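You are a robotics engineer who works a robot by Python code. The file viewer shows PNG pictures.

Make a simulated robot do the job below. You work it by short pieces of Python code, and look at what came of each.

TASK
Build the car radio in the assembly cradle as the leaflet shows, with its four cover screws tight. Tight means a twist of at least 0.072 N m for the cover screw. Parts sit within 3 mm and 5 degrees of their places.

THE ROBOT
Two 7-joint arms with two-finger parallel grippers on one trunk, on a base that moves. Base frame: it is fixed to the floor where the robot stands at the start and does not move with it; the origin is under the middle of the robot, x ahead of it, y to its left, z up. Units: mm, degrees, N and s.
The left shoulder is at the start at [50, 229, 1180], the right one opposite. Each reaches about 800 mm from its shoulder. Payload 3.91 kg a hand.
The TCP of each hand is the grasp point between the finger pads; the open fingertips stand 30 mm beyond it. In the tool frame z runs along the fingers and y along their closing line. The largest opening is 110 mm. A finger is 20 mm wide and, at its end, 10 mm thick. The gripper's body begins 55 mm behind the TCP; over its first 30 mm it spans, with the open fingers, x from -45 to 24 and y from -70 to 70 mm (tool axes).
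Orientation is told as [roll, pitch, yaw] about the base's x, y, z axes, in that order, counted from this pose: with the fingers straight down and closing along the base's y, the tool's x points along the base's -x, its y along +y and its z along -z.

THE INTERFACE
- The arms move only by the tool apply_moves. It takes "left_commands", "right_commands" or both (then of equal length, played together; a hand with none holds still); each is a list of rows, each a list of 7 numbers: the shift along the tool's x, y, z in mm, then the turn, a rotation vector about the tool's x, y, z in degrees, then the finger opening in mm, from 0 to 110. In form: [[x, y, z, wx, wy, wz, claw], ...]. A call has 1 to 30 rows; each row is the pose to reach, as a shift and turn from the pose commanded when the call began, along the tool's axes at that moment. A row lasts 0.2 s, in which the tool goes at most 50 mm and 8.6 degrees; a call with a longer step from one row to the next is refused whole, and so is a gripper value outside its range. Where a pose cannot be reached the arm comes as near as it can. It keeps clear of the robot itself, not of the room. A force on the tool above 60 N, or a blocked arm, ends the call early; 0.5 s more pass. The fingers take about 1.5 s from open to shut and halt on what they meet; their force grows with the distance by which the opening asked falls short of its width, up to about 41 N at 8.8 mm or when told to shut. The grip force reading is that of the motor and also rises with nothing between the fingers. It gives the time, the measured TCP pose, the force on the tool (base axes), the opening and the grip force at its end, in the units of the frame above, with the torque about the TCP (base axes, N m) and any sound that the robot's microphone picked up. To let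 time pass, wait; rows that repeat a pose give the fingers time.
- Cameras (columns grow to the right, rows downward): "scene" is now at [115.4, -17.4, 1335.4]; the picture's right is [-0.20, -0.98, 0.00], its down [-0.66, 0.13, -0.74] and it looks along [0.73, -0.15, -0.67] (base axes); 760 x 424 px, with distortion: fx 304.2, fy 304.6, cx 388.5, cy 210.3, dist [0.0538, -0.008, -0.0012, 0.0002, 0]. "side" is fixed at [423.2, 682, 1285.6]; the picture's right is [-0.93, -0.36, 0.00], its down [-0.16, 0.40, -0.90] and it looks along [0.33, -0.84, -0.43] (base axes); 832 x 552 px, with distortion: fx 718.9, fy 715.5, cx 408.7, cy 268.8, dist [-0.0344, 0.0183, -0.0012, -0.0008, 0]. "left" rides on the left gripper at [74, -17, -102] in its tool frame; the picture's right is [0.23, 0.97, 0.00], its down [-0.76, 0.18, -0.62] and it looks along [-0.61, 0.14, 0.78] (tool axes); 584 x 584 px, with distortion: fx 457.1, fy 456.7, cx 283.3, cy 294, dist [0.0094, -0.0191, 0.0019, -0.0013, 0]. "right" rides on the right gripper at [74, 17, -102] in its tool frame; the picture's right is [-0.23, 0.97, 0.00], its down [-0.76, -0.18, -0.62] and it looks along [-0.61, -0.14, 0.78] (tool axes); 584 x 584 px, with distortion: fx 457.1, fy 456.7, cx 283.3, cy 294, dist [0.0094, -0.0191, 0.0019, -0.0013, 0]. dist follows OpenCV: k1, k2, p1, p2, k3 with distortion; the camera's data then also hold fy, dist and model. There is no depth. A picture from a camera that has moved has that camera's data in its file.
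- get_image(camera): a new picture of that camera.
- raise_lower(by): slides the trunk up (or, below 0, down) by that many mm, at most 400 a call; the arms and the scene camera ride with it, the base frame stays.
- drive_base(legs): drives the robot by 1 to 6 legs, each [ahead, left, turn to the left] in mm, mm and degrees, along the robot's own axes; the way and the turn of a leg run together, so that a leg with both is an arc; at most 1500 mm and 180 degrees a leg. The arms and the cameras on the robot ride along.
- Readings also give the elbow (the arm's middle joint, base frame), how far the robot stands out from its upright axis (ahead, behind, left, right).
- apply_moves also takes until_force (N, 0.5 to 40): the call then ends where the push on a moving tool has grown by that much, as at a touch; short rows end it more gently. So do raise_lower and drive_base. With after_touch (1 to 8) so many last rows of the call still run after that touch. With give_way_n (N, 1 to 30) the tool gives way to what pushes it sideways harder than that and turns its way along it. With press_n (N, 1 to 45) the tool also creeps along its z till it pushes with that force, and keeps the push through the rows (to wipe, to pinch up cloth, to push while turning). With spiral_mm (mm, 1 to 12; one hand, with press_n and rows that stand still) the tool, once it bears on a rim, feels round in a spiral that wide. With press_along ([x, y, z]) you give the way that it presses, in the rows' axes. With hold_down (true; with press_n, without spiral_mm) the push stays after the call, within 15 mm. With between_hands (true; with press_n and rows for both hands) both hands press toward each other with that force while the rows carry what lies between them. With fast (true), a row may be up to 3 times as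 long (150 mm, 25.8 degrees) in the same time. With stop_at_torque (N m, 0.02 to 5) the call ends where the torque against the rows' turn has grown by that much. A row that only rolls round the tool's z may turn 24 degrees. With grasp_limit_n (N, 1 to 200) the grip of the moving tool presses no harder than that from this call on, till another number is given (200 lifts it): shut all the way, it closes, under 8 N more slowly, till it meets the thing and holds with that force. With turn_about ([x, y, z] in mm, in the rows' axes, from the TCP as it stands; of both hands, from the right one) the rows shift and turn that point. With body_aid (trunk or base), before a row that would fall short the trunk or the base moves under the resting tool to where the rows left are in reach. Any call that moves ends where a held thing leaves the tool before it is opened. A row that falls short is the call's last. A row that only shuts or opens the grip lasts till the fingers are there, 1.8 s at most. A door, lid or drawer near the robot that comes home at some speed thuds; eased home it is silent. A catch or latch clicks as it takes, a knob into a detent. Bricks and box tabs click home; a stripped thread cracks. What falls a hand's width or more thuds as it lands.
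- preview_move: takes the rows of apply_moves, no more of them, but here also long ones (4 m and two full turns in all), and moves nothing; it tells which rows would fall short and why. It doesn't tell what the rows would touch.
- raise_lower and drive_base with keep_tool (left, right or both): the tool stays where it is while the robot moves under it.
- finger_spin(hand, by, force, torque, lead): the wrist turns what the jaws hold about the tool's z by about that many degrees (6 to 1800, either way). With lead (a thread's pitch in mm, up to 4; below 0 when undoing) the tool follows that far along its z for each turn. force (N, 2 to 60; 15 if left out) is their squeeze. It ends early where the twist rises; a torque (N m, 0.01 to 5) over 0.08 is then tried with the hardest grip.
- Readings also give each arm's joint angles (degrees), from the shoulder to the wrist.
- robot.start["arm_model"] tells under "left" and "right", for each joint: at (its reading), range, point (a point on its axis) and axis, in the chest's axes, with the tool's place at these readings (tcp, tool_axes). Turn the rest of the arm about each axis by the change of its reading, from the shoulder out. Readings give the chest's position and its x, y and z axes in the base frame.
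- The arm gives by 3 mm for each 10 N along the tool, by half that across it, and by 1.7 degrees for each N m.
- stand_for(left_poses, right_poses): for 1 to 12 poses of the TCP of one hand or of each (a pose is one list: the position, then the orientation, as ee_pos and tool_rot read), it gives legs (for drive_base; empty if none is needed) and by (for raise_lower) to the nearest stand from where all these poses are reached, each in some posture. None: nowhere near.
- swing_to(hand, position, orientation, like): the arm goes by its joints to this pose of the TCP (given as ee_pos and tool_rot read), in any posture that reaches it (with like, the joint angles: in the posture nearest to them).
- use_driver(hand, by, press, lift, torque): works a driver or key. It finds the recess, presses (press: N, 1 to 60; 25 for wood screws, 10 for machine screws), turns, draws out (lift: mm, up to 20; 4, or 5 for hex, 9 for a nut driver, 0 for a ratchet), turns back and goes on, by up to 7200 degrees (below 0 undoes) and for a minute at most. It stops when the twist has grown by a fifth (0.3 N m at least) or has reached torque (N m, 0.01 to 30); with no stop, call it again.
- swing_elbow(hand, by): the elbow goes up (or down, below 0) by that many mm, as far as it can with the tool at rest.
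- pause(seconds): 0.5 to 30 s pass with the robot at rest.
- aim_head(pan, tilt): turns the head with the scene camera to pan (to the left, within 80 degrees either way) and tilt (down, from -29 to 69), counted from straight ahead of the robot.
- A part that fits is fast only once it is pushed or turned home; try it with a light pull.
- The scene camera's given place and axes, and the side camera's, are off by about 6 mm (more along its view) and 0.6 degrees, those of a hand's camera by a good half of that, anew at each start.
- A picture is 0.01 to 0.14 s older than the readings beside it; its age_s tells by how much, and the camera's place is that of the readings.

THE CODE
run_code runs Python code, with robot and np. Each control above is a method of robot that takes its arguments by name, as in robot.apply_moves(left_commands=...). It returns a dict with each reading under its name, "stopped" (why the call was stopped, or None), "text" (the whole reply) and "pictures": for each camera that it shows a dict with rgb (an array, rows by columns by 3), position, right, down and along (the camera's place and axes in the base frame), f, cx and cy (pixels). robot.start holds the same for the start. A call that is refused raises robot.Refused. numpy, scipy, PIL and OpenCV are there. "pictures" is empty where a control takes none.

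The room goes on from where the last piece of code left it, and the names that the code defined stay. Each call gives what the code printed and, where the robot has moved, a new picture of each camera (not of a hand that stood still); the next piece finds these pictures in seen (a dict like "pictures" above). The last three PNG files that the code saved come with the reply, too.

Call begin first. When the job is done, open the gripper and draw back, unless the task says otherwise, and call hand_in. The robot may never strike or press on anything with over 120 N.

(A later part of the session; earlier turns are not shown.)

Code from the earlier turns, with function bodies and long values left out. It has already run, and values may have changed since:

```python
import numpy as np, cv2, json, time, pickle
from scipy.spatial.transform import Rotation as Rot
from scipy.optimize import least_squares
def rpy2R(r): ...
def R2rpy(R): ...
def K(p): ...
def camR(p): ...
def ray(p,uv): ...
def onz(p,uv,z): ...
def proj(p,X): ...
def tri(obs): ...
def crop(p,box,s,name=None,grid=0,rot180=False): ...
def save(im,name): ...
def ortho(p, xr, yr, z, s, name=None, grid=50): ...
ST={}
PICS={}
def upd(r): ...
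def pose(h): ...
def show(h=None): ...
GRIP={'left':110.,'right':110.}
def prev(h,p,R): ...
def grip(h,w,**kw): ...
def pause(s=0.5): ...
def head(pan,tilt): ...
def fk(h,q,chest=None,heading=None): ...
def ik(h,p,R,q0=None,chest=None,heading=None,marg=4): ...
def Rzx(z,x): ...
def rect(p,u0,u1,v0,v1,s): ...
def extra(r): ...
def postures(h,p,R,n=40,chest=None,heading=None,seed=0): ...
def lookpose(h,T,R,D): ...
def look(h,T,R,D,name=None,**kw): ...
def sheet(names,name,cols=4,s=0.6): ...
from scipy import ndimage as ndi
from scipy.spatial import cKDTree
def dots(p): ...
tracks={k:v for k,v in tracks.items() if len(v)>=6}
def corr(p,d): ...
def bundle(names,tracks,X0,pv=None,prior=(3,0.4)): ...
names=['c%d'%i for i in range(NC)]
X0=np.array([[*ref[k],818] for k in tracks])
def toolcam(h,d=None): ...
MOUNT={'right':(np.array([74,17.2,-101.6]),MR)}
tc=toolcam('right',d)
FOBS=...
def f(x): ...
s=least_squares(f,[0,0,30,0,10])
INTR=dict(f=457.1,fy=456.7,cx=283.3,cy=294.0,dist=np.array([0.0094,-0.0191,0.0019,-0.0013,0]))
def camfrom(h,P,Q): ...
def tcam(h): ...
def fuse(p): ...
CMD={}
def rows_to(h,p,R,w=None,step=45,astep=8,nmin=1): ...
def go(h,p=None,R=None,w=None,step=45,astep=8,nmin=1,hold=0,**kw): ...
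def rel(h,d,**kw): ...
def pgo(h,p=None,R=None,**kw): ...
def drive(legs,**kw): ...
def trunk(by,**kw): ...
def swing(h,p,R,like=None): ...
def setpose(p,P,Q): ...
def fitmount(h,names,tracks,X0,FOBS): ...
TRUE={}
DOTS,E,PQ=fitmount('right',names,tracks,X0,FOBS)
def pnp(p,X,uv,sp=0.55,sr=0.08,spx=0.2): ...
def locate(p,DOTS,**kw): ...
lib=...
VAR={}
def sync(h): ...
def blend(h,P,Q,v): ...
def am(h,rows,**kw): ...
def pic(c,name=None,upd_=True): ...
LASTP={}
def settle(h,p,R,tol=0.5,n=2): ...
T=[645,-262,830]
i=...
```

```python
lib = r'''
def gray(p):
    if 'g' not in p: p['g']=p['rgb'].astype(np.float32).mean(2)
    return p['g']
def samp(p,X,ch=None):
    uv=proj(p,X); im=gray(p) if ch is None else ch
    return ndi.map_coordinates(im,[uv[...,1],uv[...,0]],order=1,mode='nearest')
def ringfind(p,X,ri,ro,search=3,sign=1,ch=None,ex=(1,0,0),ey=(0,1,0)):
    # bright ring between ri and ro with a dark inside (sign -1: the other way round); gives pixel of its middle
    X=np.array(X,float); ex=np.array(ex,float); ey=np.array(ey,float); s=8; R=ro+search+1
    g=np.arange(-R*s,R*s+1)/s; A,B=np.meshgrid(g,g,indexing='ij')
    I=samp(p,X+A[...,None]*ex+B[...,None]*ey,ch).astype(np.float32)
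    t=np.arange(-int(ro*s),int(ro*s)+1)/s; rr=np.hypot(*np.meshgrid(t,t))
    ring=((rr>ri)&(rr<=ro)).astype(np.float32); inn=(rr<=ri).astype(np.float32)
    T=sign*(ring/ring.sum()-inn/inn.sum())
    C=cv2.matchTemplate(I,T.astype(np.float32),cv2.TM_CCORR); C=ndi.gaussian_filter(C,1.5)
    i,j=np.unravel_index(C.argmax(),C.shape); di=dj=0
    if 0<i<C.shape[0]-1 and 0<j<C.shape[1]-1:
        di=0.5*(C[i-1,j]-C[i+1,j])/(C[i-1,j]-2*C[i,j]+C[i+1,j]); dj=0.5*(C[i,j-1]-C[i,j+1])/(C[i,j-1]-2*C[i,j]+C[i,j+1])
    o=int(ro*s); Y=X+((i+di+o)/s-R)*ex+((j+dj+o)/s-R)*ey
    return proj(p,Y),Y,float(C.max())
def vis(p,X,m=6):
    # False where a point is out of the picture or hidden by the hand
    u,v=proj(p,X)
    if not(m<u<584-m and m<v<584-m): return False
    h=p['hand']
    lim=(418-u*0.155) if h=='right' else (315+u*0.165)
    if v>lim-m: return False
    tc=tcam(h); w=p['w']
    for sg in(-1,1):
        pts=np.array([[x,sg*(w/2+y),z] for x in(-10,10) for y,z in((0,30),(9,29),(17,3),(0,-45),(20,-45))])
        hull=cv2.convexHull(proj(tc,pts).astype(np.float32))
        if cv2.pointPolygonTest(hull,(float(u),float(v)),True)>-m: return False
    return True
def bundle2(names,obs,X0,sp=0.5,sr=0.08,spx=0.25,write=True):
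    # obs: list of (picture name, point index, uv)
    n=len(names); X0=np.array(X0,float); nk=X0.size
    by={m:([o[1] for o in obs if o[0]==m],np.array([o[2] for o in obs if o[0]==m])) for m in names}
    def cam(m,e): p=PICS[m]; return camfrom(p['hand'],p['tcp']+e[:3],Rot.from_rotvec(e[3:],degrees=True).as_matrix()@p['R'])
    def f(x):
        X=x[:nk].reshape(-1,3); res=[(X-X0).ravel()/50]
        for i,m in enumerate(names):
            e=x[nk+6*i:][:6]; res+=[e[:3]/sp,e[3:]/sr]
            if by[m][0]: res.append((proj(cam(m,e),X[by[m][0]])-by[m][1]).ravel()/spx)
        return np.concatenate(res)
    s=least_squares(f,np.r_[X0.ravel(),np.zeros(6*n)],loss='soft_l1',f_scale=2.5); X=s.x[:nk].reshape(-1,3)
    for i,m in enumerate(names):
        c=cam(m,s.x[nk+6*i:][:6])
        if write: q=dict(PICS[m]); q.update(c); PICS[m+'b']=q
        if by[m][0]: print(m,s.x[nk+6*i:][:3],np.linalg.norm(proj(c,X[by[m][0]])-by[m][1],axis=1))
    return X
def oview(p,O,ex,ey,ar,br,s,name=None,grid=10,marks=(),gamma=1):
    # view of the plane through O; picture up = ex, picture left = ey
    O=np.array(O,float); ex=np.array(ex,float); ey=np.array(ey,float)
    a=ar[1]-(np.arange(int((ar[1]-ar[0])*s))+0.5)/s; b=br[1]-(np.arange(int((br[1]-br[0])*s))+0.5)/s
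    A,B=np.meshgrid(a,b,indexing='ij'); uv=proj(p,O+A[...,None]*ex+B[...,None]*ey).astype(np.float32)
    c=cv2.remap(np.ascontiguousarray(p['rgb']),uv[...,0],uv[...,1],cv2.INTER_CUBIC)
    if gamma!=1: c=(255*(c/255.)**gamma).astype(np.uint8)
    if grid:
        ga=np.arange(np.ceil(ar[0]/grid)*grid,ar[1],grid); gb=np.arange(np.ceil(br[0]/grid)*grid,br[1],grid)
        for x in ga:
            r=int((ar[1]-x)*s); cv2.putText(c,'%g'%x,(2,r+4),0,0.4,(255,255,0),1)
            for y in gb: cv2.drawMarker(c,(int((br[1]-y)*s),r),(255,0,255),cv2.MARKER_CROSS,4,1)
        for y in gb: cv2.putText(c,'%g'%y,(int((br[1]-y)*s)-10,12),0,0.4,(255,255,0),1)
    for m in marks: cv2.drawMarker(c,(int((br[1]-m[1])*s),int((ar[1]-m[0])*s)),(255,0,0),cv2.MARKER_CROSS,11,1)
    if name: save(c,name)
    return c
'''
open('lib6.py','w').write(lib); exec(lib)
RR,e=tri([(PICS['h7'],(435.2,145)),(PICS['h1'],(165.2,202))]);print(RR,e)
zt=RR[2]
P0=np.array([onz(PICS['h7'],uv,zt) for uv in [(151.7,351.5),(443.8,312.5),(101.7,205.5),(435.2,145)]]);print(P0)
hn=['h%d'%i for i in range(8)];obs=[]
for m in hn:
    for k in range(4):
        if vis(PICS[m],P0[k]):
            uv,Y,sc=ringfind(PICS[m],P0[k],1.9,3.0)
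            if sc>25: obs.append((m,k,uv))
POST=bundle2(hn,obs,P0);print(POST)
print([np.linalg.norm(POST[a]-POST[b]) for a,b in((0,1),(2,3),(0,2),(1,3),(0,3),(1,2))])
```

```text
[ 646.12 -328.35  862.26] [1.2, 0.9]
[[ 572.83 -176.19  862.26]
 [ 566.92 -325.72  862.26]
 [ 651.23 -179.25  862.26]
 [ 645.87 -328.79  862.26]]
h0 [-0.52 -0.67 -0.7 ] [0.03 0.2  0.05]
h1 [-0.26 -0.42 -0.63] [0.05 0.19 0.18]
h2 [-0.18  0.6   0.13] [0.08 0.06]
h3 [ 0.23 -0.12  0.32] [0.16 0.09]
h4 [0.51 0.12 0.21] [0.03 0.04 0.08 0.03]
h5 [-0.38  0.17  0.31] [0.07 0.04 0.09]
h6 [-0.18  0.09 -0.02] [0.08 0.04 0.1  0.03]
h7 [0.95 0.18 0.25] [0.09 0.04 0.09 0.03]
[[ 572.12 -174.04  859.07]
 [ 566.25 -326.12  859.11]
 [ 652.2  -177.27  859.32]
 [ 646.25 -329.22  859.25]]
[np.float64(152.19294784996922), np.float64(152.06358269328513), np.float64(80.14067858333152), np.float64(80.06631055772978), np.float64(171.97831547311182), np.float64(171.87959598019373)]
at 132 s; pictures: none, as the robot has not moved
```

```python
def fit2d(L,W):
    L=np.array(L,float);W=np.array(W,float)[:,:2]; a=L-L.mean(0); b=W-W.mean(0)
    th=np.arctan2((a[:,0]*b[:,1]-a[:,1]*b[:,0]).sum(),(a*b).sum()); Rm=np.array([[np.cos(th),-np.sin(th)],[np.sin(th),np.cos(th)]])
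    t=W.mean(0)-Rm@L.mean(0); return t,np.degrees(th),W-(L@Rm.T+t)
class Fr:
    def __init__(s,t,yaw,z=0):
        s.O=np.array([t[0],t[1],z],float); s.yaw=yaw; s.R=Rot.from_euler('z',yaw,degrees=True).as_matrix(); s.ex,s.ey,s.ez=s.R.T
    def w(s,X): return np.array(X,float)@s.R.T+s.O
    def l(s,X): return (np.array(X,float)-s.O)@s.R
    def view(s,p,z,ar,br,sc,name=None,**kw): return oview(p,s.w([0,0,z]),s.ex,s.ey,ar,br,sc,name,**kw)
PL=np.array([[-40,76],[-40,-76],[40,76],[40,-76]])
t,yaw,res=fit2d(PL,POST);print(t,yaw,res);CH=Fr(t,yaw)
for n,(a,b) in {'wall rear left outer':((PICS['h7b'],(34,90)),(PICS['h4b'],(234,334))),'rear right':((PICS['h4b'],(126,51)),(PICS['h1b'],(168.5,293)))}.items():
    X,e=tri([a,b]);print(n,CH.l(X),e)
save(np.hstack([CH.view(PICS[m],860,(-90,110),(-110,110),3.2) for m in('h6b','h4b')]),'a.png')
# board holes
H0=np.array([onz(PICS['c12b'],uv,818.3) for uv in [(168.5,311),(425,274.5),(122.5,182.5),(417.5,127.5)]]);print(H0)
HH=[]
for k in range(4):
    ys=[]
    for m in names:
        p=PICS[m+'b']
        if vis(p,H0[k],12):
            im=p['rgb'].astype(np.float32); ch=im[...,1]-(im[...,0]+im[...,2])/2
            uv,Y,sc=ringfind(p,H0[k],4.2,5.7,search=2,ch=ch); ys.append(Y)
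    HH.append(np.median(ys,0));print(len(ys),np.median(ys,0),np.std(ys,0))
t,yaw,res=fit2d(PL,HH);print(t,yaw,res);BF=Fr(t,yaw)
save(np.hstack([BF.view(PICS[m],818.3,(-70,110),(-95,95),3.7) for m in('c12b','c5b')]),'b.png')
```

```text
[ 609.2  -251.66] -2.235819949411766 [[-0.08  0.12]
 [-0.02 -0.07]
 [ 0.06  0.01]
 [ 0.04 -0.06]]
wall rear left outer [ 92.81  94.66 848.3 ] [1.5, 0.9]
rear right [ 91.51 -87.73 861.35] [2.0, 1.4]
[[ 541.92   52.25  818.3 ]
 [ 535.75  -99.92  818.3 ]
 [ 621.67   48.87  818.3 ]
 [ 616.08 -102.82  818.3 ]]
7 [542.19  52.19 818.3 ] [0.27 0.15 0.  ]
10 [535.7  -99.31 818.3 ] [0.31 0.2  0.  ]
12 [621.63  48.92 818.3 ] [0.32 0.31 0.  ]
13 [ 615.42 -102.69  818.3 ] [0.35 0.23 0.  ]
[578.73 -25.23] -2.398157439793889 [[ 0.24 -0.2 ]
 [ 0.11  0.17]
 [-0.25 -0.12]
 [-0.1   0.14]]
at 132 s; pictures: a.png, b.png
```

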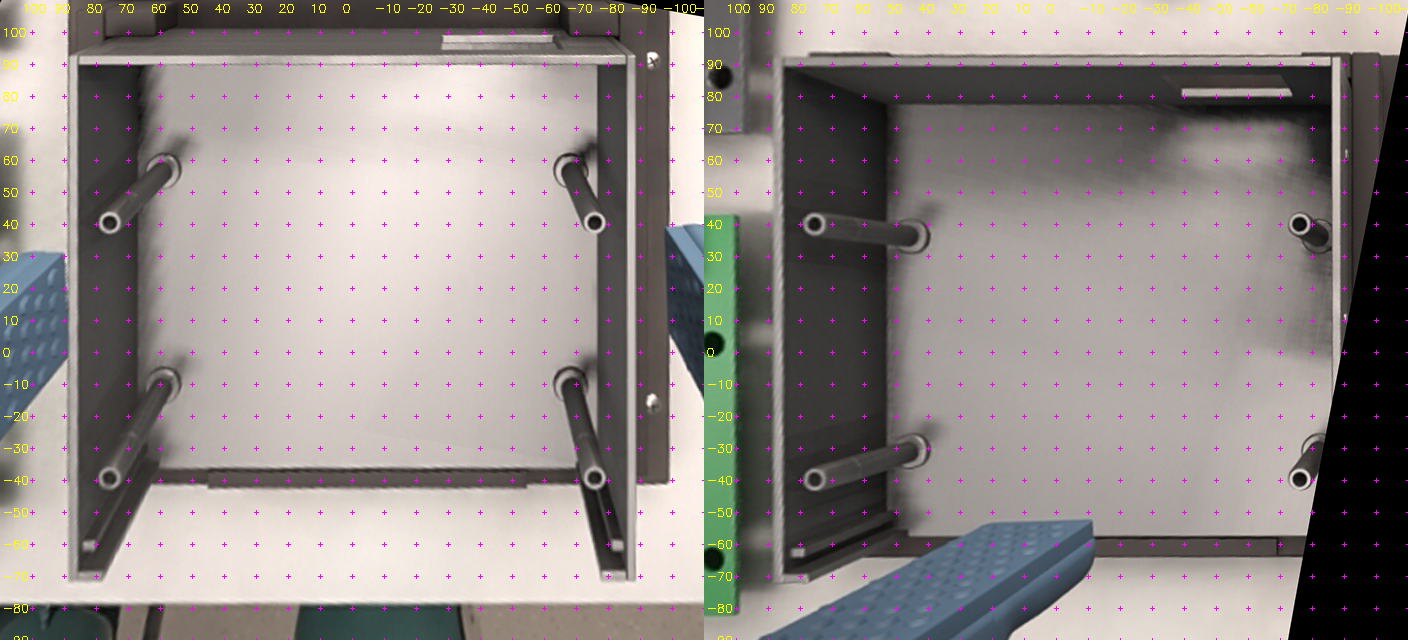

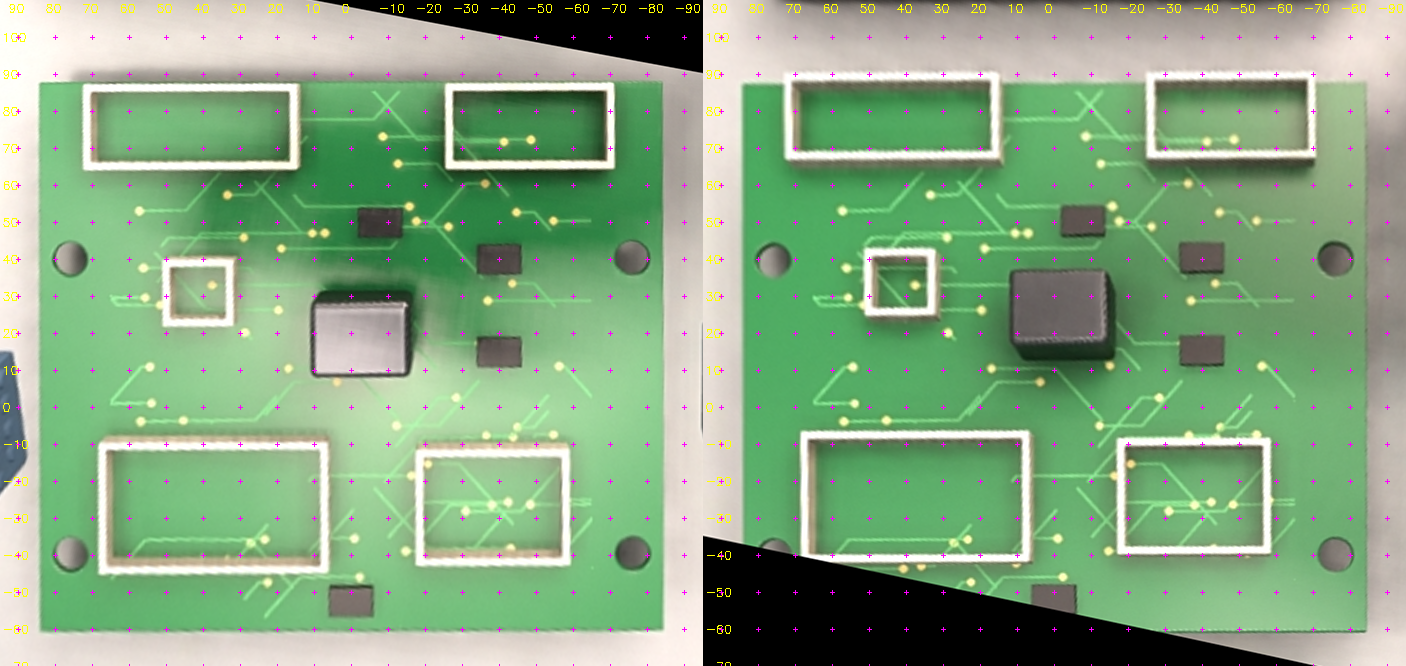

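```python
def zscan(F,ms,zs,ar,br,sc,name,**kw):
    save(np.vstack([np.hstack([F.view(PICS[m],z,ar,br,sc,**kw) for m in ms]) for z in zs]),name)
def zbest(F,ms,zs,ar,br,sc=4):
    out=[]
    for z in zs:
        V=[]
        for m in ms:
            v=F.view(PICS[m],z,ar,br,sc,grid=0).astype(np.float32).mean(2); v=ndi.gaussian_gradient_magnitude(v,1.5); v=np.sqrt(v); V.append((v-v.mean())/v.std())
        out.append((np.mean(V,0)**2).mean())
    return zs[int(np.argmax(out))],np.round(out,2)
ms=['c3b','c12b','c8b','c1b','c7b','c10b']
print(zbest(BF,ms,np.arange(826,840,1.),(5,38),(-20,16)))
print(zbest(BF,ms,np.arange(818,828,.5),(-48,-5),(-62,-14)))
print(zbest(CH,['h6b','h4b','h7b','h1b'],np.arange(810,830,1.),(32,48),(68,84)))
print(zbest(CH,['h6b','h4b','h7b','h1b'],np.arange(855,868,1.),(80,98),(-93,-60)))
zscan(BF,ms,[832],(5,38),(-20,16),6.5,'a.png',grid=5)
zscan(CH,['h6b','h4b','h7b','h1b','h0b','h3b'],[818,820,822],(28,52),(64,88),9,'b.png',grid=4)
```

```text
(np.float64(831.0), array([0.34, 0.35, 0.38, 0.45, 0.53, 0.59, 0.57, 0.5 , 0.43, 0.35, 0.29, 0.24, 0.2 , 0.18], dtype=float32))
(np.float64(822.5), array([0.54, 0.57, 0.58, 0.59, 0.59, 0.59, 0.62, 0.67, 0.74, 0.79, 0.79, 0.73, 0.64, 0.56, 0.51, 0.48, 0.45, 0.43, 0.4 , 0.37], dtype=float32))
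(np.float64(817.0), array([0.42, 0.43, 0.45, 0.47, 0.49, 0.53, 0.58, 0.62, 0.61, 0.58, 0.54, 0.5 , 0.48, 0.46, 0.44, 0.42, 0.4 , 0.38, 0.38, 0.37], dtype=float32))
(np.float64(859.0), array([0.4 , 0.41, 0.48, 0.61, 0.7 , 0.68, 0.6 , 0.53, 0.49, 0.47, 0.45, 0.43, 0.42], dtype=float32))
at 132 s; pictures: a.png, b.png
```

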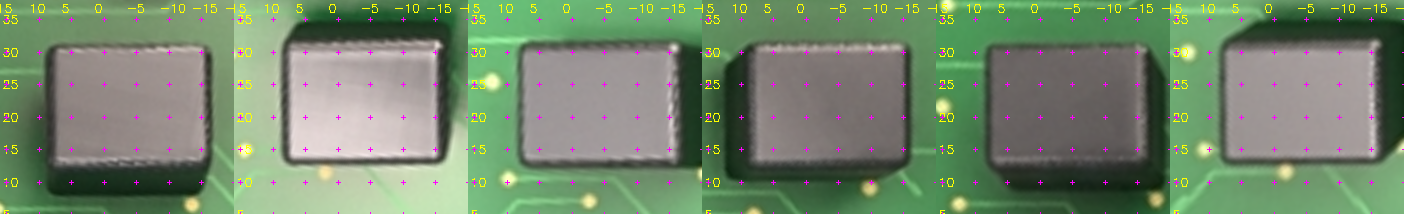

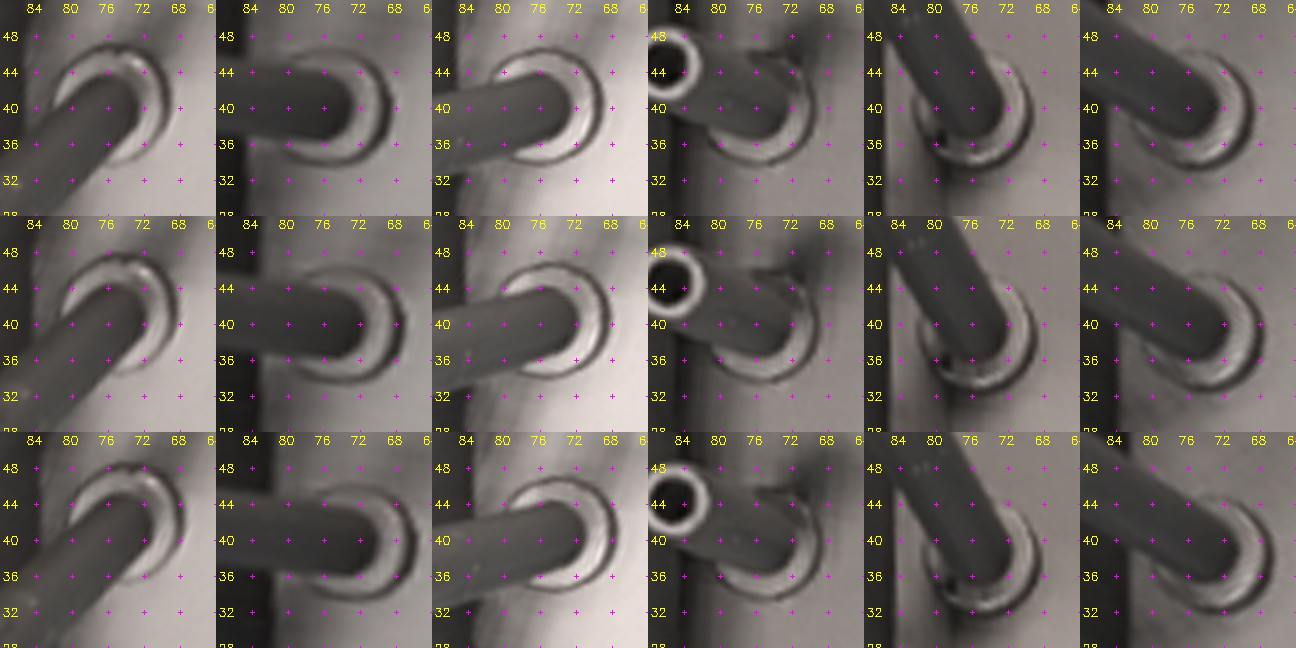

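```python
def Ry(yaw): return rpy2R([0,0,yaw])
def relocate(h,p):
    CMD[h]=(p['tcp'].copy(),p['R'].copy()); VAR[h]=0.05
pgo('right',[620,-200,960],[0,0,90]); pgo('right',BF.w([22,-3.8,920]),Ry(BF.yaw),w=2)
grip('right',2)
pgo('right',BF.w([22,-3.8,870]),Ry(BF.yaw),hold=2)
q,e,rms,n=locate(pic('right'),DOTS);print(e,rms,n,BF.l(q['tcp']));relocate('right',q)
r=rel('right',[0,0,-14],step=1,until_force=2);show('right')
pause(0.6);show('right')
q,e,rms,n=locate(pic('right'),DOTS);print(e,rms,n,BF.l(q['tcp']));relocate('right',q)
rel('right',[0,0,25])
```

```text
[-0.53 -0.18 -0.35 -0.09  0.02  0.05] 0.2667407975086162 26 [ 22.02  -4.9  869.9 ]
  >> stopped in row 12 (right hand): the force on the tool changed by as much as was asked; the commanded pose now lies on the row's line, as far along as the tool got
right pos [599.3, -30.0, 861.3] rot [-0.3, -0.2, -2.1] F [0.0, -0.1, 0.9] T [-0.03, 0.02, 0.03] w 0.0 gf 32.1 q [72.9, 28.4, -96.9, 101.0, 71.9, -78.8, 102.4]
right pos [600.8, -31.3, 861.4] rot [-0.3, -0.2, -2.1] F [0.3, -1.0, 0.7] T [0.02, 0.02, 0.01] w 0.0 gf 31.7 q [72.9, 28.6, -96.9, 101.2, 71.9, -78.8, 102.5]
[ 0.93 -0.4   0.33  0.03  0.07  0.02] 0.40094052110006867 17 [ 22.44  -4.71 861.9 ]
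at 143 s; pictures: scene, right, side
```

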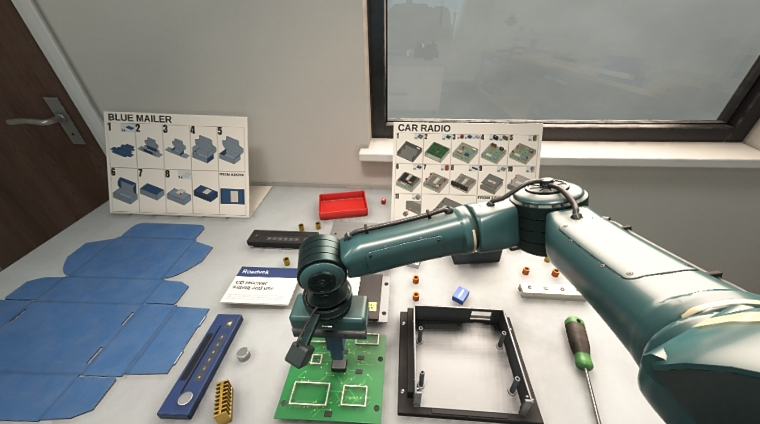

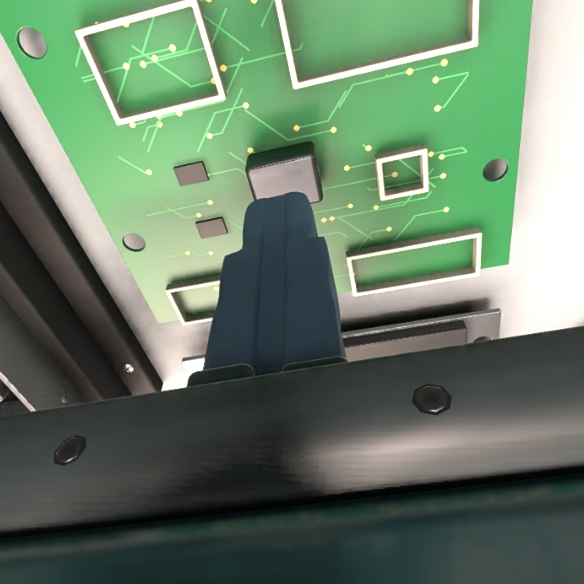

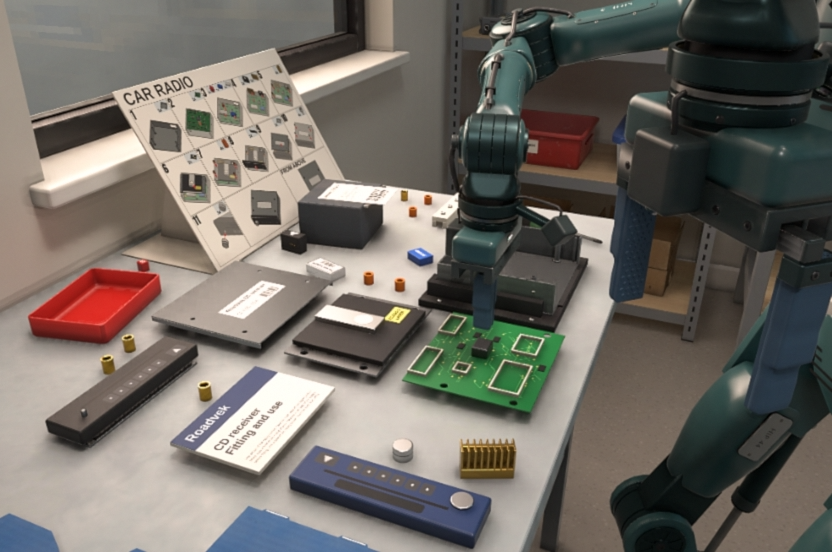

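```python
grip('right',40)
G=BF.w([21.5,-3.8,870]); go('right',G,Ry(BF.yaw),hold=1)
for it in range(2):
    q,e,rms,n=locate(pic('right'),DOTS);relocate('right',q);print(rms,n,BF.l(q['tcp']),R2rpy(q['R']))
    go('right',G,Ry(BF.yaw),hold=1)
r=go('right',BF.w([21.5,-3.8,850]),Ry(BF.yaw),step=4,until_force=4)
q,e,rms,n=locate(pic('right','g0'),DOTS);relocate('right',q);print(rms,n,BF.l(q['tcp']),R2rpy(q['R']))
grip('right',0,grasp_limit_n=25);pause(0.5);show('right')
q,e,rms,n=locate(pic('right','g1'),DOTS);print(rms,n,BF.l(q['tcp']),R2rpy(q['R']))
rel('right',[0,0,20],step=5);pause(0.6);show('right')
```

```text
0.33856827899751407 19 [ 21.78  -3.93 870.01] [ 0.09 -0.16 -2.71]
0.2811875848713609 24 [ 21.84  -3.78 869.98] [ 0.11  0.08 -2.27]
0.4452069910543721 18 [ 20.72  -3.97 850.69] [ 0.06  0.08 -2.35]
right pos [600.0, -29.9, 851.1] rot [0.2, 0.1, -2.1] F [-0.9, -0.7, 0.2] T [-0.02, 0.0, 0.02] w 25.5 gf 23.4 q [71.0, 28.4, -96.7, 100.3, 70.5, -77.9, 102.2]
0.3568641387382887 16 [ 20.65  -3.86 850.69] [-0.02  0.18 -2.29]
right pos [599.4, -29.7, 868.4] rot [0.2, 0.1, -2.1] F [-0.5, 0.8, -1.2] T [-0.02, -0.02, 0.0] w 25.5 gf 23.6 q [72.6, 29.0, -95.3, 102.1, 72.0, -80.0, 102.7]
at 150 s; pictures: scene, right, side
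```

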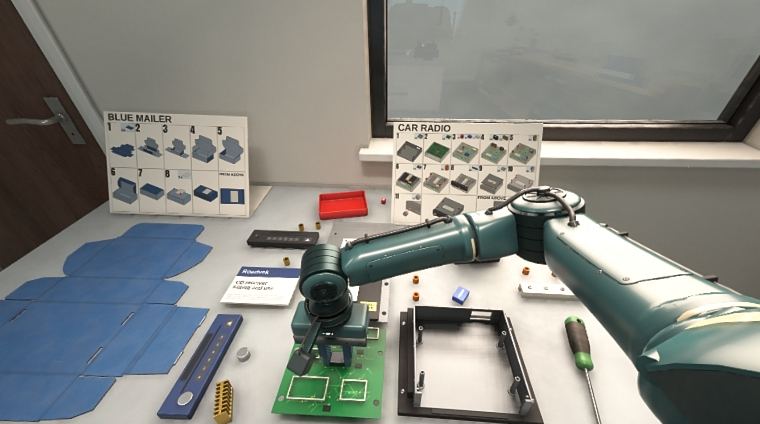

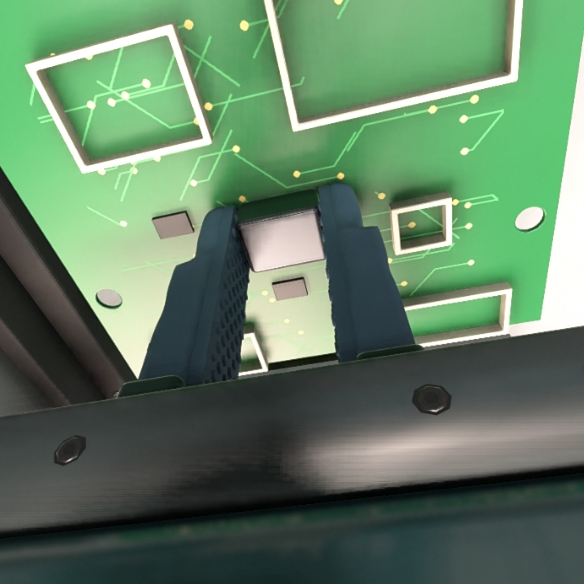

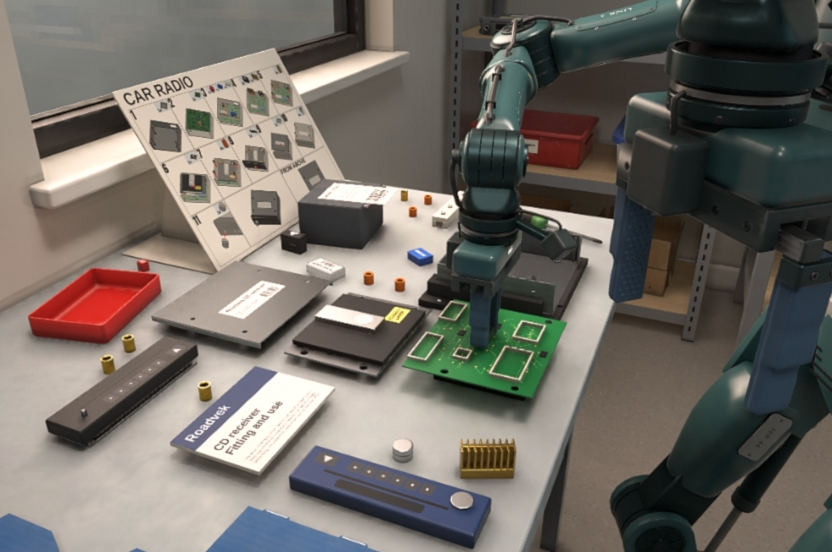

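```python
GQ=q
def inhand_board(p):
    p=setpose(p,GQ['tcp'],GQ['R']); q,e,rms,n=locate(p,DOTS,sp=1,sr=0.7)
    return BF.l(q['tcp']),BF.R.T@q['R'],rms,n
pgo('right',BF.w([21,-4,915]),None,step=15)
a,Rr,rms,n=inhand_board(pic('right'));print(a,R2rpy(Rr),rms,n)
pgo('right',CH.w(a+[0,0,65]),CH.R@Rr,step=20,hold=2)
a,Rr,rms,n=inhand_board(pic('right'));print(a,R2rpy(Rr),rms,n)
for dz in (60,56,53,50,48):
    go('right',CH.w(a+[0,0,dz]),CH.R@Rr,hold=1); p=pic('right','b%d'%dz); print(dz,CH.l(p['tcp'])-a,CH.l(p['raw']['tcp'])-a,ST['right_ft_force'])
c=crop(p,(0,100,584,420),2.4)
for X in POST:
    u=proj(p,X); cv2.circle(c,(int((u[0]+.5)*2.4),int((u[1]-99.5)*2.4)),4,(255,0,0),1)
save(c,'a.png')
```

```text
[ 20.64  -3.84 850.67] [-0.09  0.2   0.01] 0.29876081205628674 18
[ 20.96  -3.99 850.11] [0.18 0.12 0.17] 0.313105152101586 23
60 [ 0.58  0.51 59.89] [ 0.38  0.78 60.09] [0.2, 0.2, -1.0]
56 [-0.42  0.19 56.8 ] [-0.22  0.55 57.89] [0.3, 1.1, -0.6]
53 [-0.32 -0.53 52.58] [-1.08 -0.38 51.99] [-0.3, -0.1, -0.8]
50 [ 0.26  0.03 49.85] [-0.05  1.36 50.39] [-0.7, 0.0, -1.4]
48 [-0.08 -0.02 47.46] [-0.92  0.63 47.29] [0.4, -0.3, -0.8]
at 157 s; pictures: scene, right, side, a.png
```

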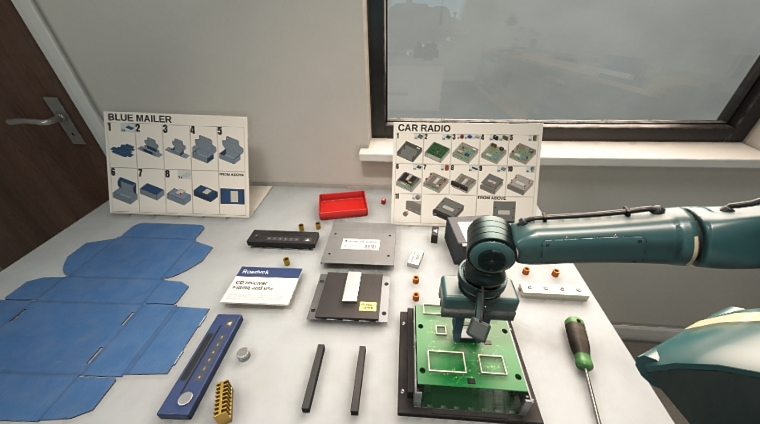

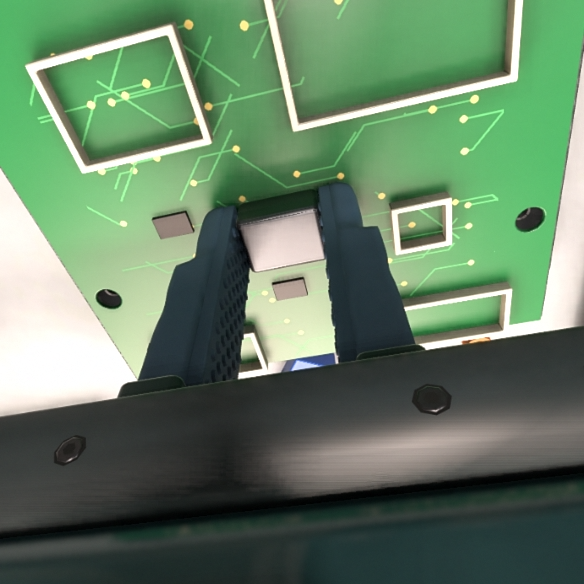

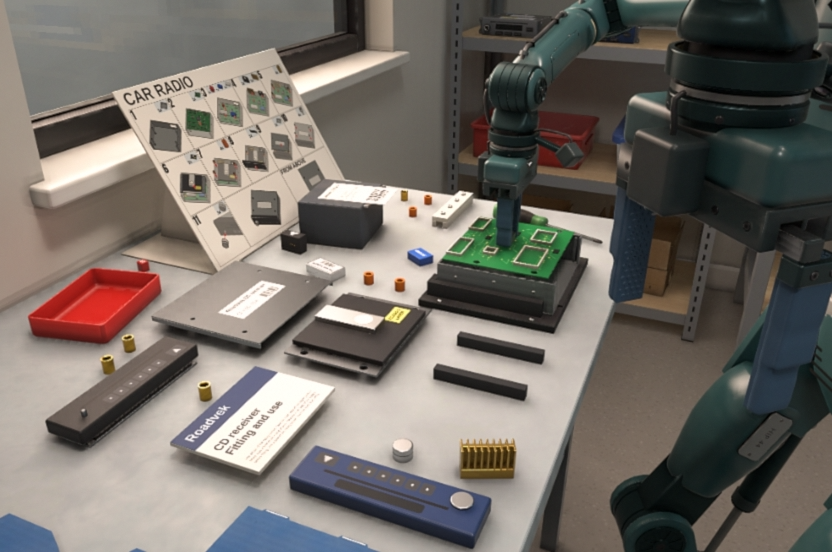

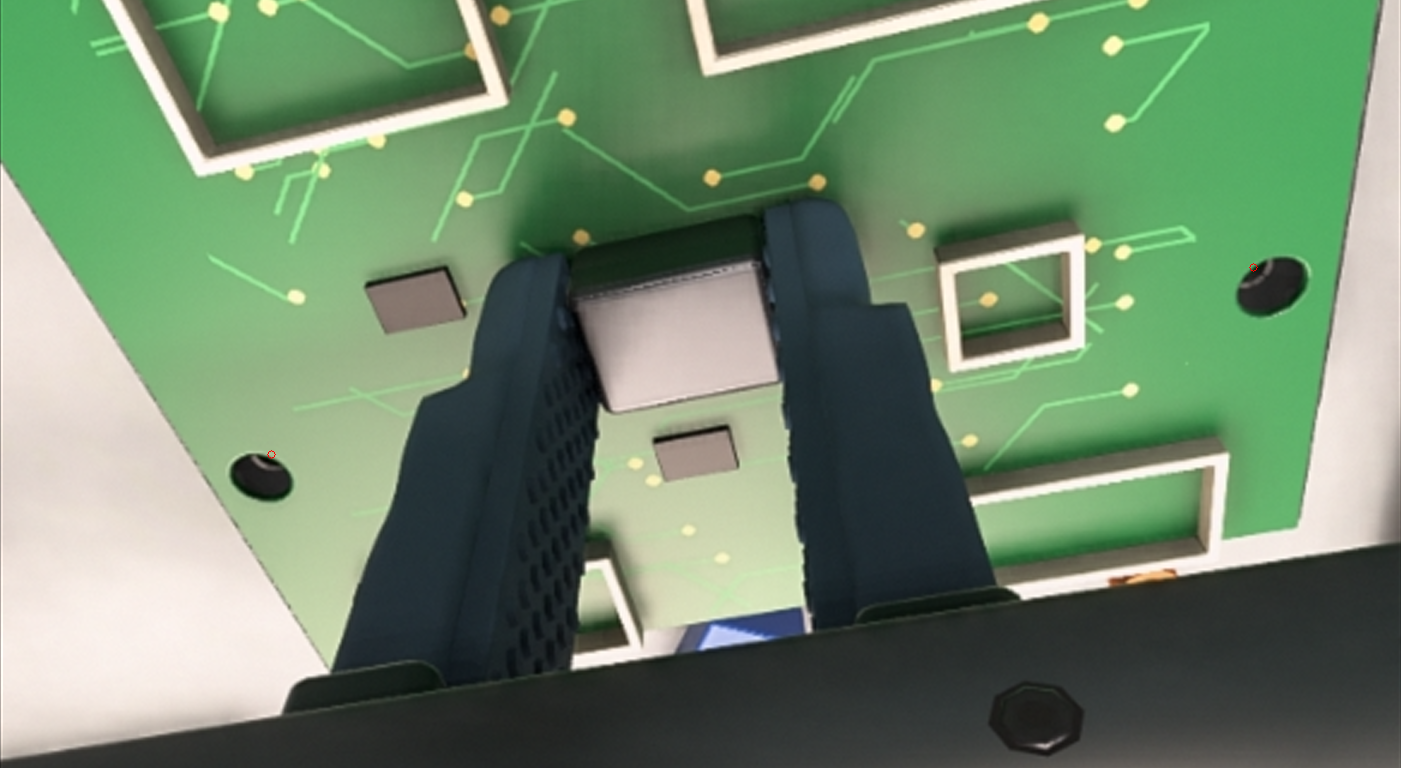

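```python
r=go('right',CH.w(a+[0,0,40]),CH.R@Rr,step=1,until_force=3);p=pic('right');print(CH.l(p['tcp'])-a);show('right')
save(np.hstack([crop(p,(85,275,135,325),10),crop(p,(505,195,555,245),10)]),'a.png')
```

```text
[-0.17  0.11 40.45]
right pos [629.4, -256.5, 891.2] rot [0.3, 0.4, -1.9] F [1.1, 0.5, -1.5] T [0.02, -0.09, -0.12] w 25.5 gf 23.6 q [71.7, 72.7, -95.0, 123.3, 73.0, -74.3, 80.1]
at 160 s; pictures: scene, right, side, a.png
```

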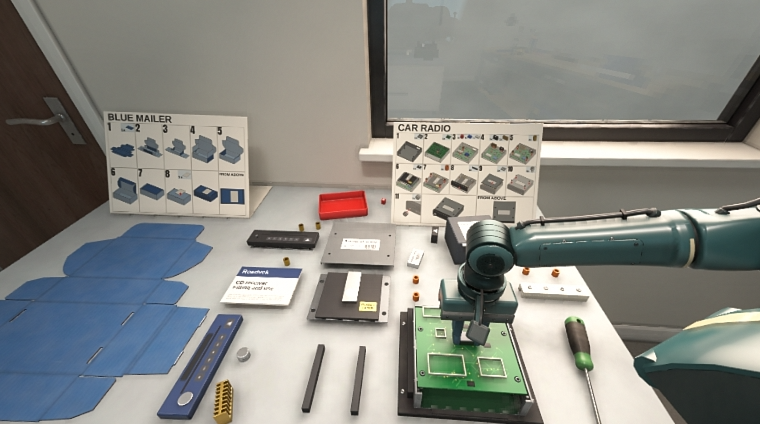

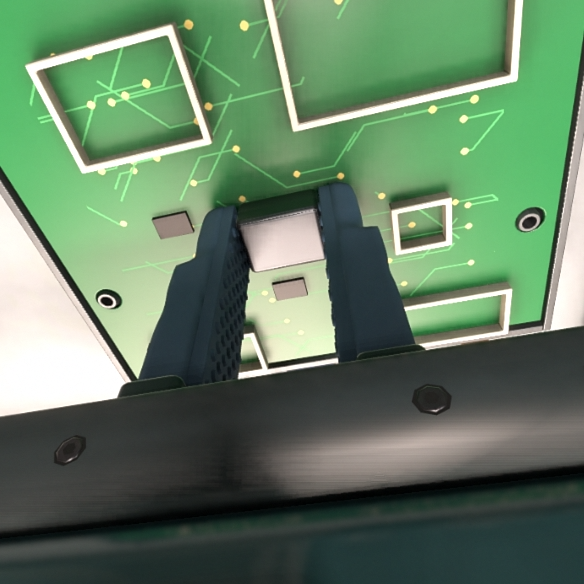

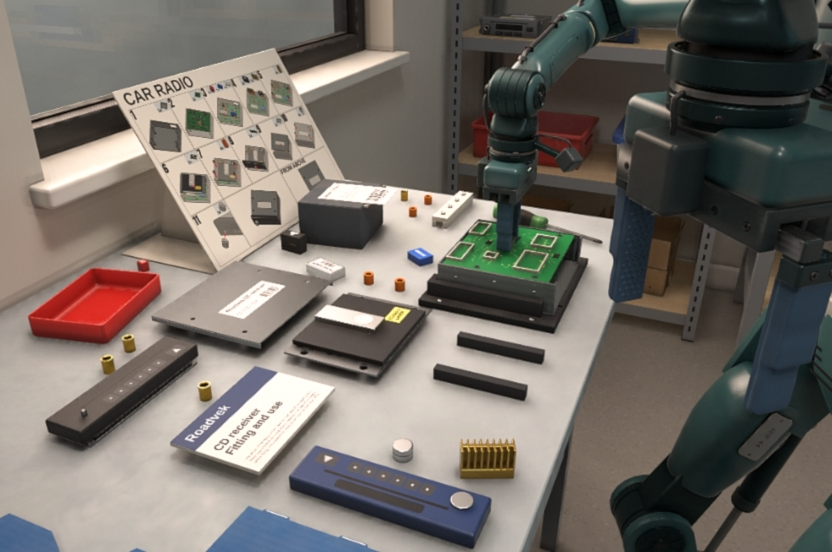

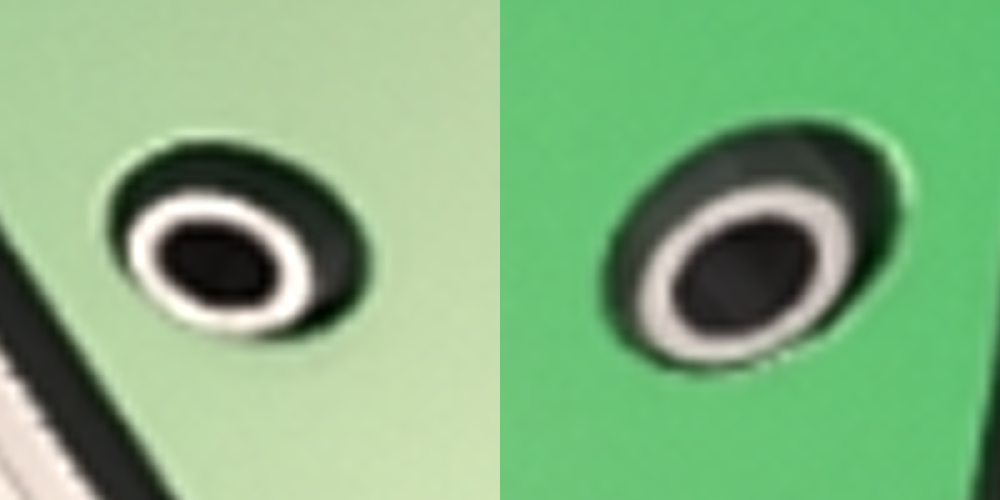

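```python
off=np.array([0.4,-0.3,0])
for dz in (32,22,12,5):
    r=go('right',CH.w(a+off+[0,0,dz]),CH.R@Rr,step=2,until_force=4);p=pic('right');print(dz,CH.l(p['tcp'])-a,ST['right_ft_force'],ST['right_wrist_torque'])
    if r['stopped']: break
else:
    r=go('right',CH.w(a+off+[0,0,-5]),CH.R@Rr,step=1,until_force=4);pause(0.5);p=pic('right');print(CH.l(p['tcp'])-a);show('right')
```

```text
32 [ 0.1  -0.37 32.07] [-0.5, -0.5, -1.5] [-0.03, 0.04, -0.01]
22 [ 0.09 -0.11 21.53] [-1.4, -0.6, -1.0] [0.03, 0.0, 0.05]
12 [ 0.09  0.09 11.93] [-0.9, -0.4, -1.0] [-0.01, -0.06, 0.0]
5 [ 0.42 -0.51  5.12] [0.0, 0.4, -1.4] [0.01, 0.01, 0.0]
  >> heard: snap | stopped in row 6 (right hand): the force on the tool changed by as much as was asked; the commanded pose now lies on the row's line, as far along as the tool got
[0.24 0.11 2.88]
right pos [630.6, -256.4, 853.1] rot [0.1, 0.1, -2.2] F [-2.0, -0.3, 0.2] T [0.0, 0.02, 0.03] w 25.5 gf 24.1 q [67.8, 70.1, -98.1, 119.4, 68.2, -69.0, 81.1]
at 167 s; pictures: scene, right, side
```

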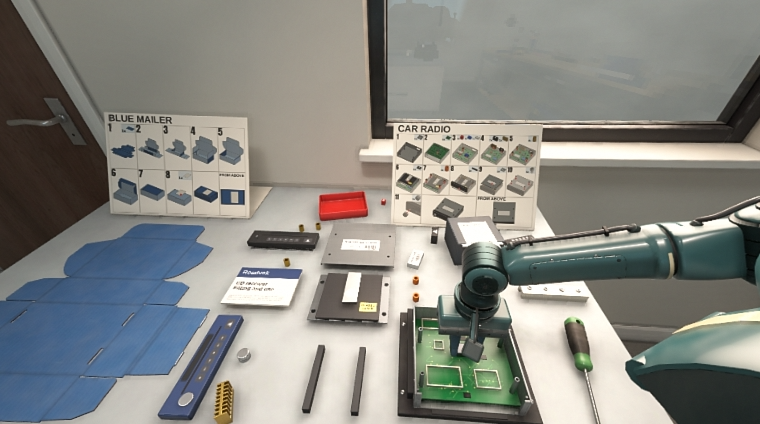

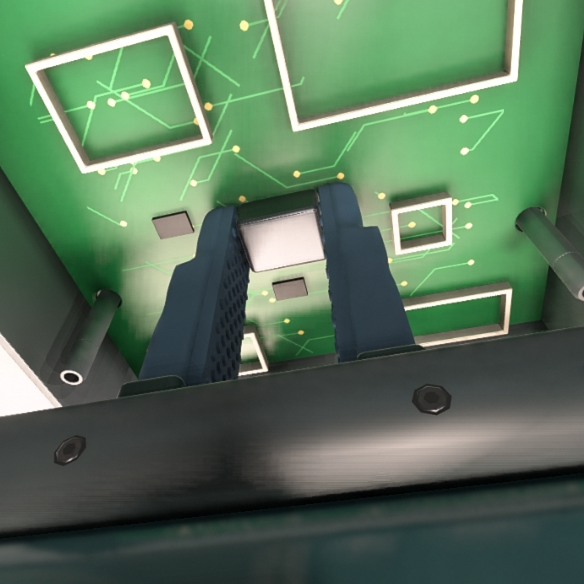

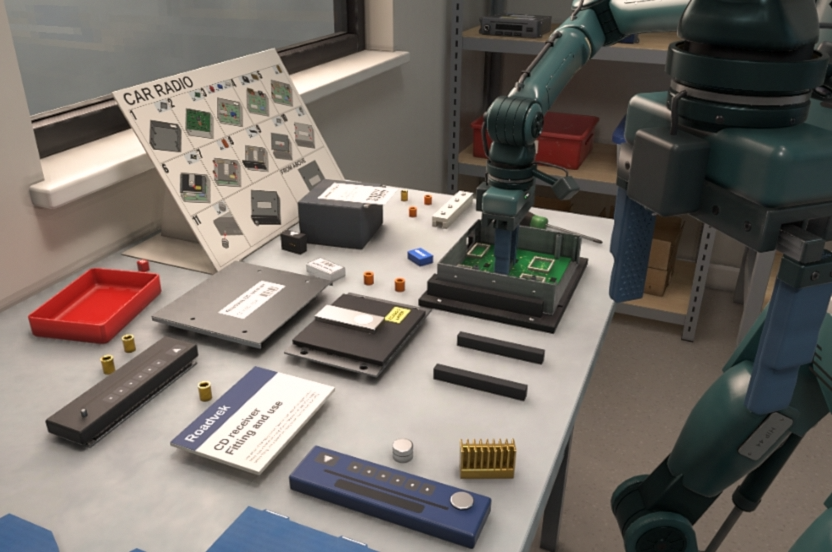

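```python
def push(h,d,F,step=0.7):
    r=rel(h,d,step=step,until_force=F); 
    print('   push ->',ST[h+'_ee_pos'],ST[h+'_ft_force'],ST[h+'_wrist_torque'],'w',ST[h+'_width']); return r
push('right',[0,0,-6],8)
push('right',[0,0,5],3.5);pause(0.5);show('right')
```

```text
>> stopped in row 6 (right hand): the force on the tool changed by as much as was asked; the commanded pose now lies on the row's line, as far along as the tool got
   push -> [630.7, -256.4, 853.1] [-0.7, 0.0, -0.6] [0.01, 0.1, 0.06] w 25.5
  >> stopped in row 5 (right hand): the force on the tool changed by as much as was asked; the commanded pose now lies on the row's line, as far along as the tool got
   push -> [630.7, -256.9, 853.1] [-0.7, -1.2, 0.1] [0.07, -0.19, -0.05] w 25.5
right pos [630.7, -256.8, 853.1] rot [0.1, 0.0, -2.2] F [-0.4, -2.6, 0.0] T [0.24, 0.09, 0.06] w 25.5 gf 23.3 q [67.6, 70.2, -97.9, 119.5, 68.0, -69.1, 81.2]
at 171 s; pictures: scene, side
```

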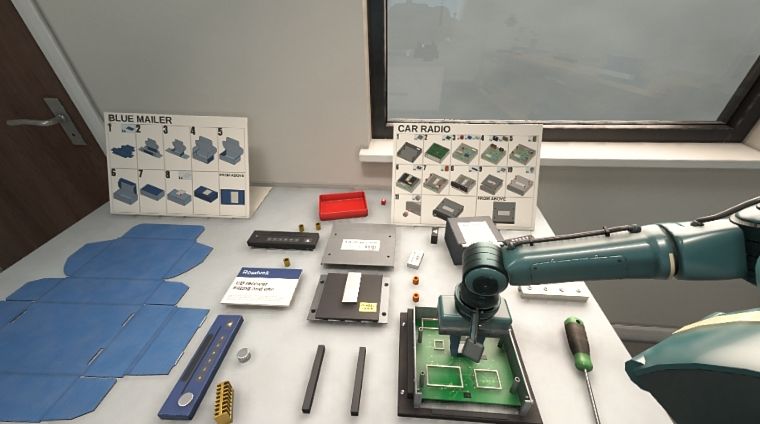

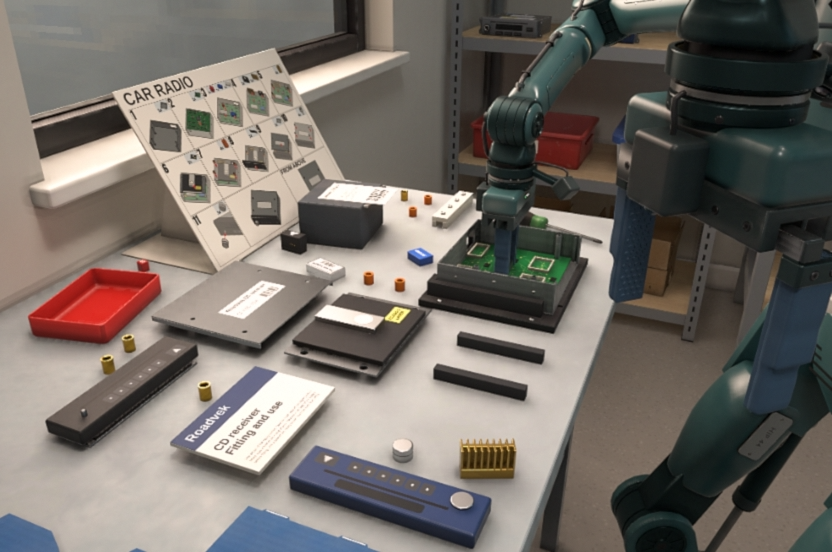

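```python
grip('right',36); rel('right',[0,0,70],step=20); grip('right',110)
T=CH.w([15,0,821]); kn=[]
for i,(yaw,D,ro,pi) in enumerate([(0,270,0,10),(0,220,0,15),(-60,260,0,0),(45,250,0,0),(90,260,8,0),(180,260,0,10),(180,220,0,15)]):
    try:
        if i==5: pgo('right',None,[0,0,135])
        look('right',T,[ro,pi,yaw],D,'k%d'%i);kn.append('k%d'%i)
    except RuntimeError: pass
DL=BF.l(DOTS); DL[:,2]=0
D1=CH.w(DL+[0,0,821.0]); obs=[]
for m in kn:
    p=PICS[m]; q,e,rms,n=locate(p,D1); uv=dots(p); dist,j=cKDTree(uv).query(proj(q,D1))
    obs+=[(m,4+k,uv[j[k]]) for k in range(len(D1)) if dist[k]<1.0]
    for k in range(4):
        if vis(q,POST[k]):
            u,Y,sc=ringfind(q,POST[k],1.9,3.0,search=2)
            if sc>25: obs.append((m,k,u))
    print(m,e,rms,n)
# rigid fit of the board, posts fixed
def f(x):
    Dw=CH.w(DL@Rot.from_rotvec(x[3:6],degrees=True).as_matrix().T+x[:3]); X=np.vstack([POST,Dw]); res=[]
    for i,m in enumerate(kn):
        e=x[6+6*i:][:6]; p=PICS[m]; c=camfrom('right',p['tcp']+e[:3],Rot.from_rotvec(e[3:],degrees=True).as_matrix()@p['R'])
        o=[a for a in obs if a[0]==m]; res+=[e[:3]/.5,e[3:]/.08,(proj(c,X[[a[1] for a in o]])-[a[2] for a in o]).ravel()/.2]
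        PICS[m+'b']=dict(p,**c)
    f.D=Dw; return np.concatenate(res)
s=least_squares(f,np.r_[0,0,821,0,0,0,np.zeros(6*len(kn))],loss='soft_l1',f_scale=2.5);f(s.x);print(s.x[:6],np.sqrt(np.mean(s.fun**2))*.2);print(s.x[6:].reshape(-1,6))
DW=f.D; ZB=s.x[2]
save(np.hstack([CH.view(PICS[m],ZB+4.5,(-70,100),(-95,95),3.7) for m in('k0b','k6b')]),'a.png')
```

```text
k0 [-0.57  0.23 -0.05  0.01  0.05  0.13] 0.0805024515448251 46
k1 [ 0.09  0.57  0.43  0.01 -0.03  0.07] 0.13983453896755557 46
k2 [-0.63  0.34  0.21 -0.02  0.    0.2 ] 0.11442331198156108 46
k3 [-1.03  0.24 -0.14 -0.02 -0.01  0.03] 0.1307990875782251 43
k4 [-0.88 -0.69  0.   -0.02  0.05  0.03] 0.1751505311132419 44
k5 [-0.04  0.58 -0.23  0.08  0.03 -0.02] 0.13775215675217664 44
k6 [ 0.29 -0.16  0.66  0.02 -0.    0.14] 0.16059211092399703 44
[  0.07  -0.07 820.85  -0.01  -0.    -0.12] 0.1277715354192551
[[-0.51  0.09 -0.18  0.03  0.05  0.01]
 [ 0.14  0.43  0.3   0.01 -0.04 -0.05]
 [-0.6   0.23  0.03 -0.02 -0.03  0.09]
 [-0.96  0.17 -0.27 -0.01  0.01 -0.08]
 [-0.82 -0.77 -0.14 -0.04  0.08 -0.09]
 [-0.03  0.56 -0.38  0.05  0.01 -0.14]
 [ 0.37 -0.24  0.49  0.02  0.01  0.02]]
at 190 s; pictures: scene, right, side, a.png
```

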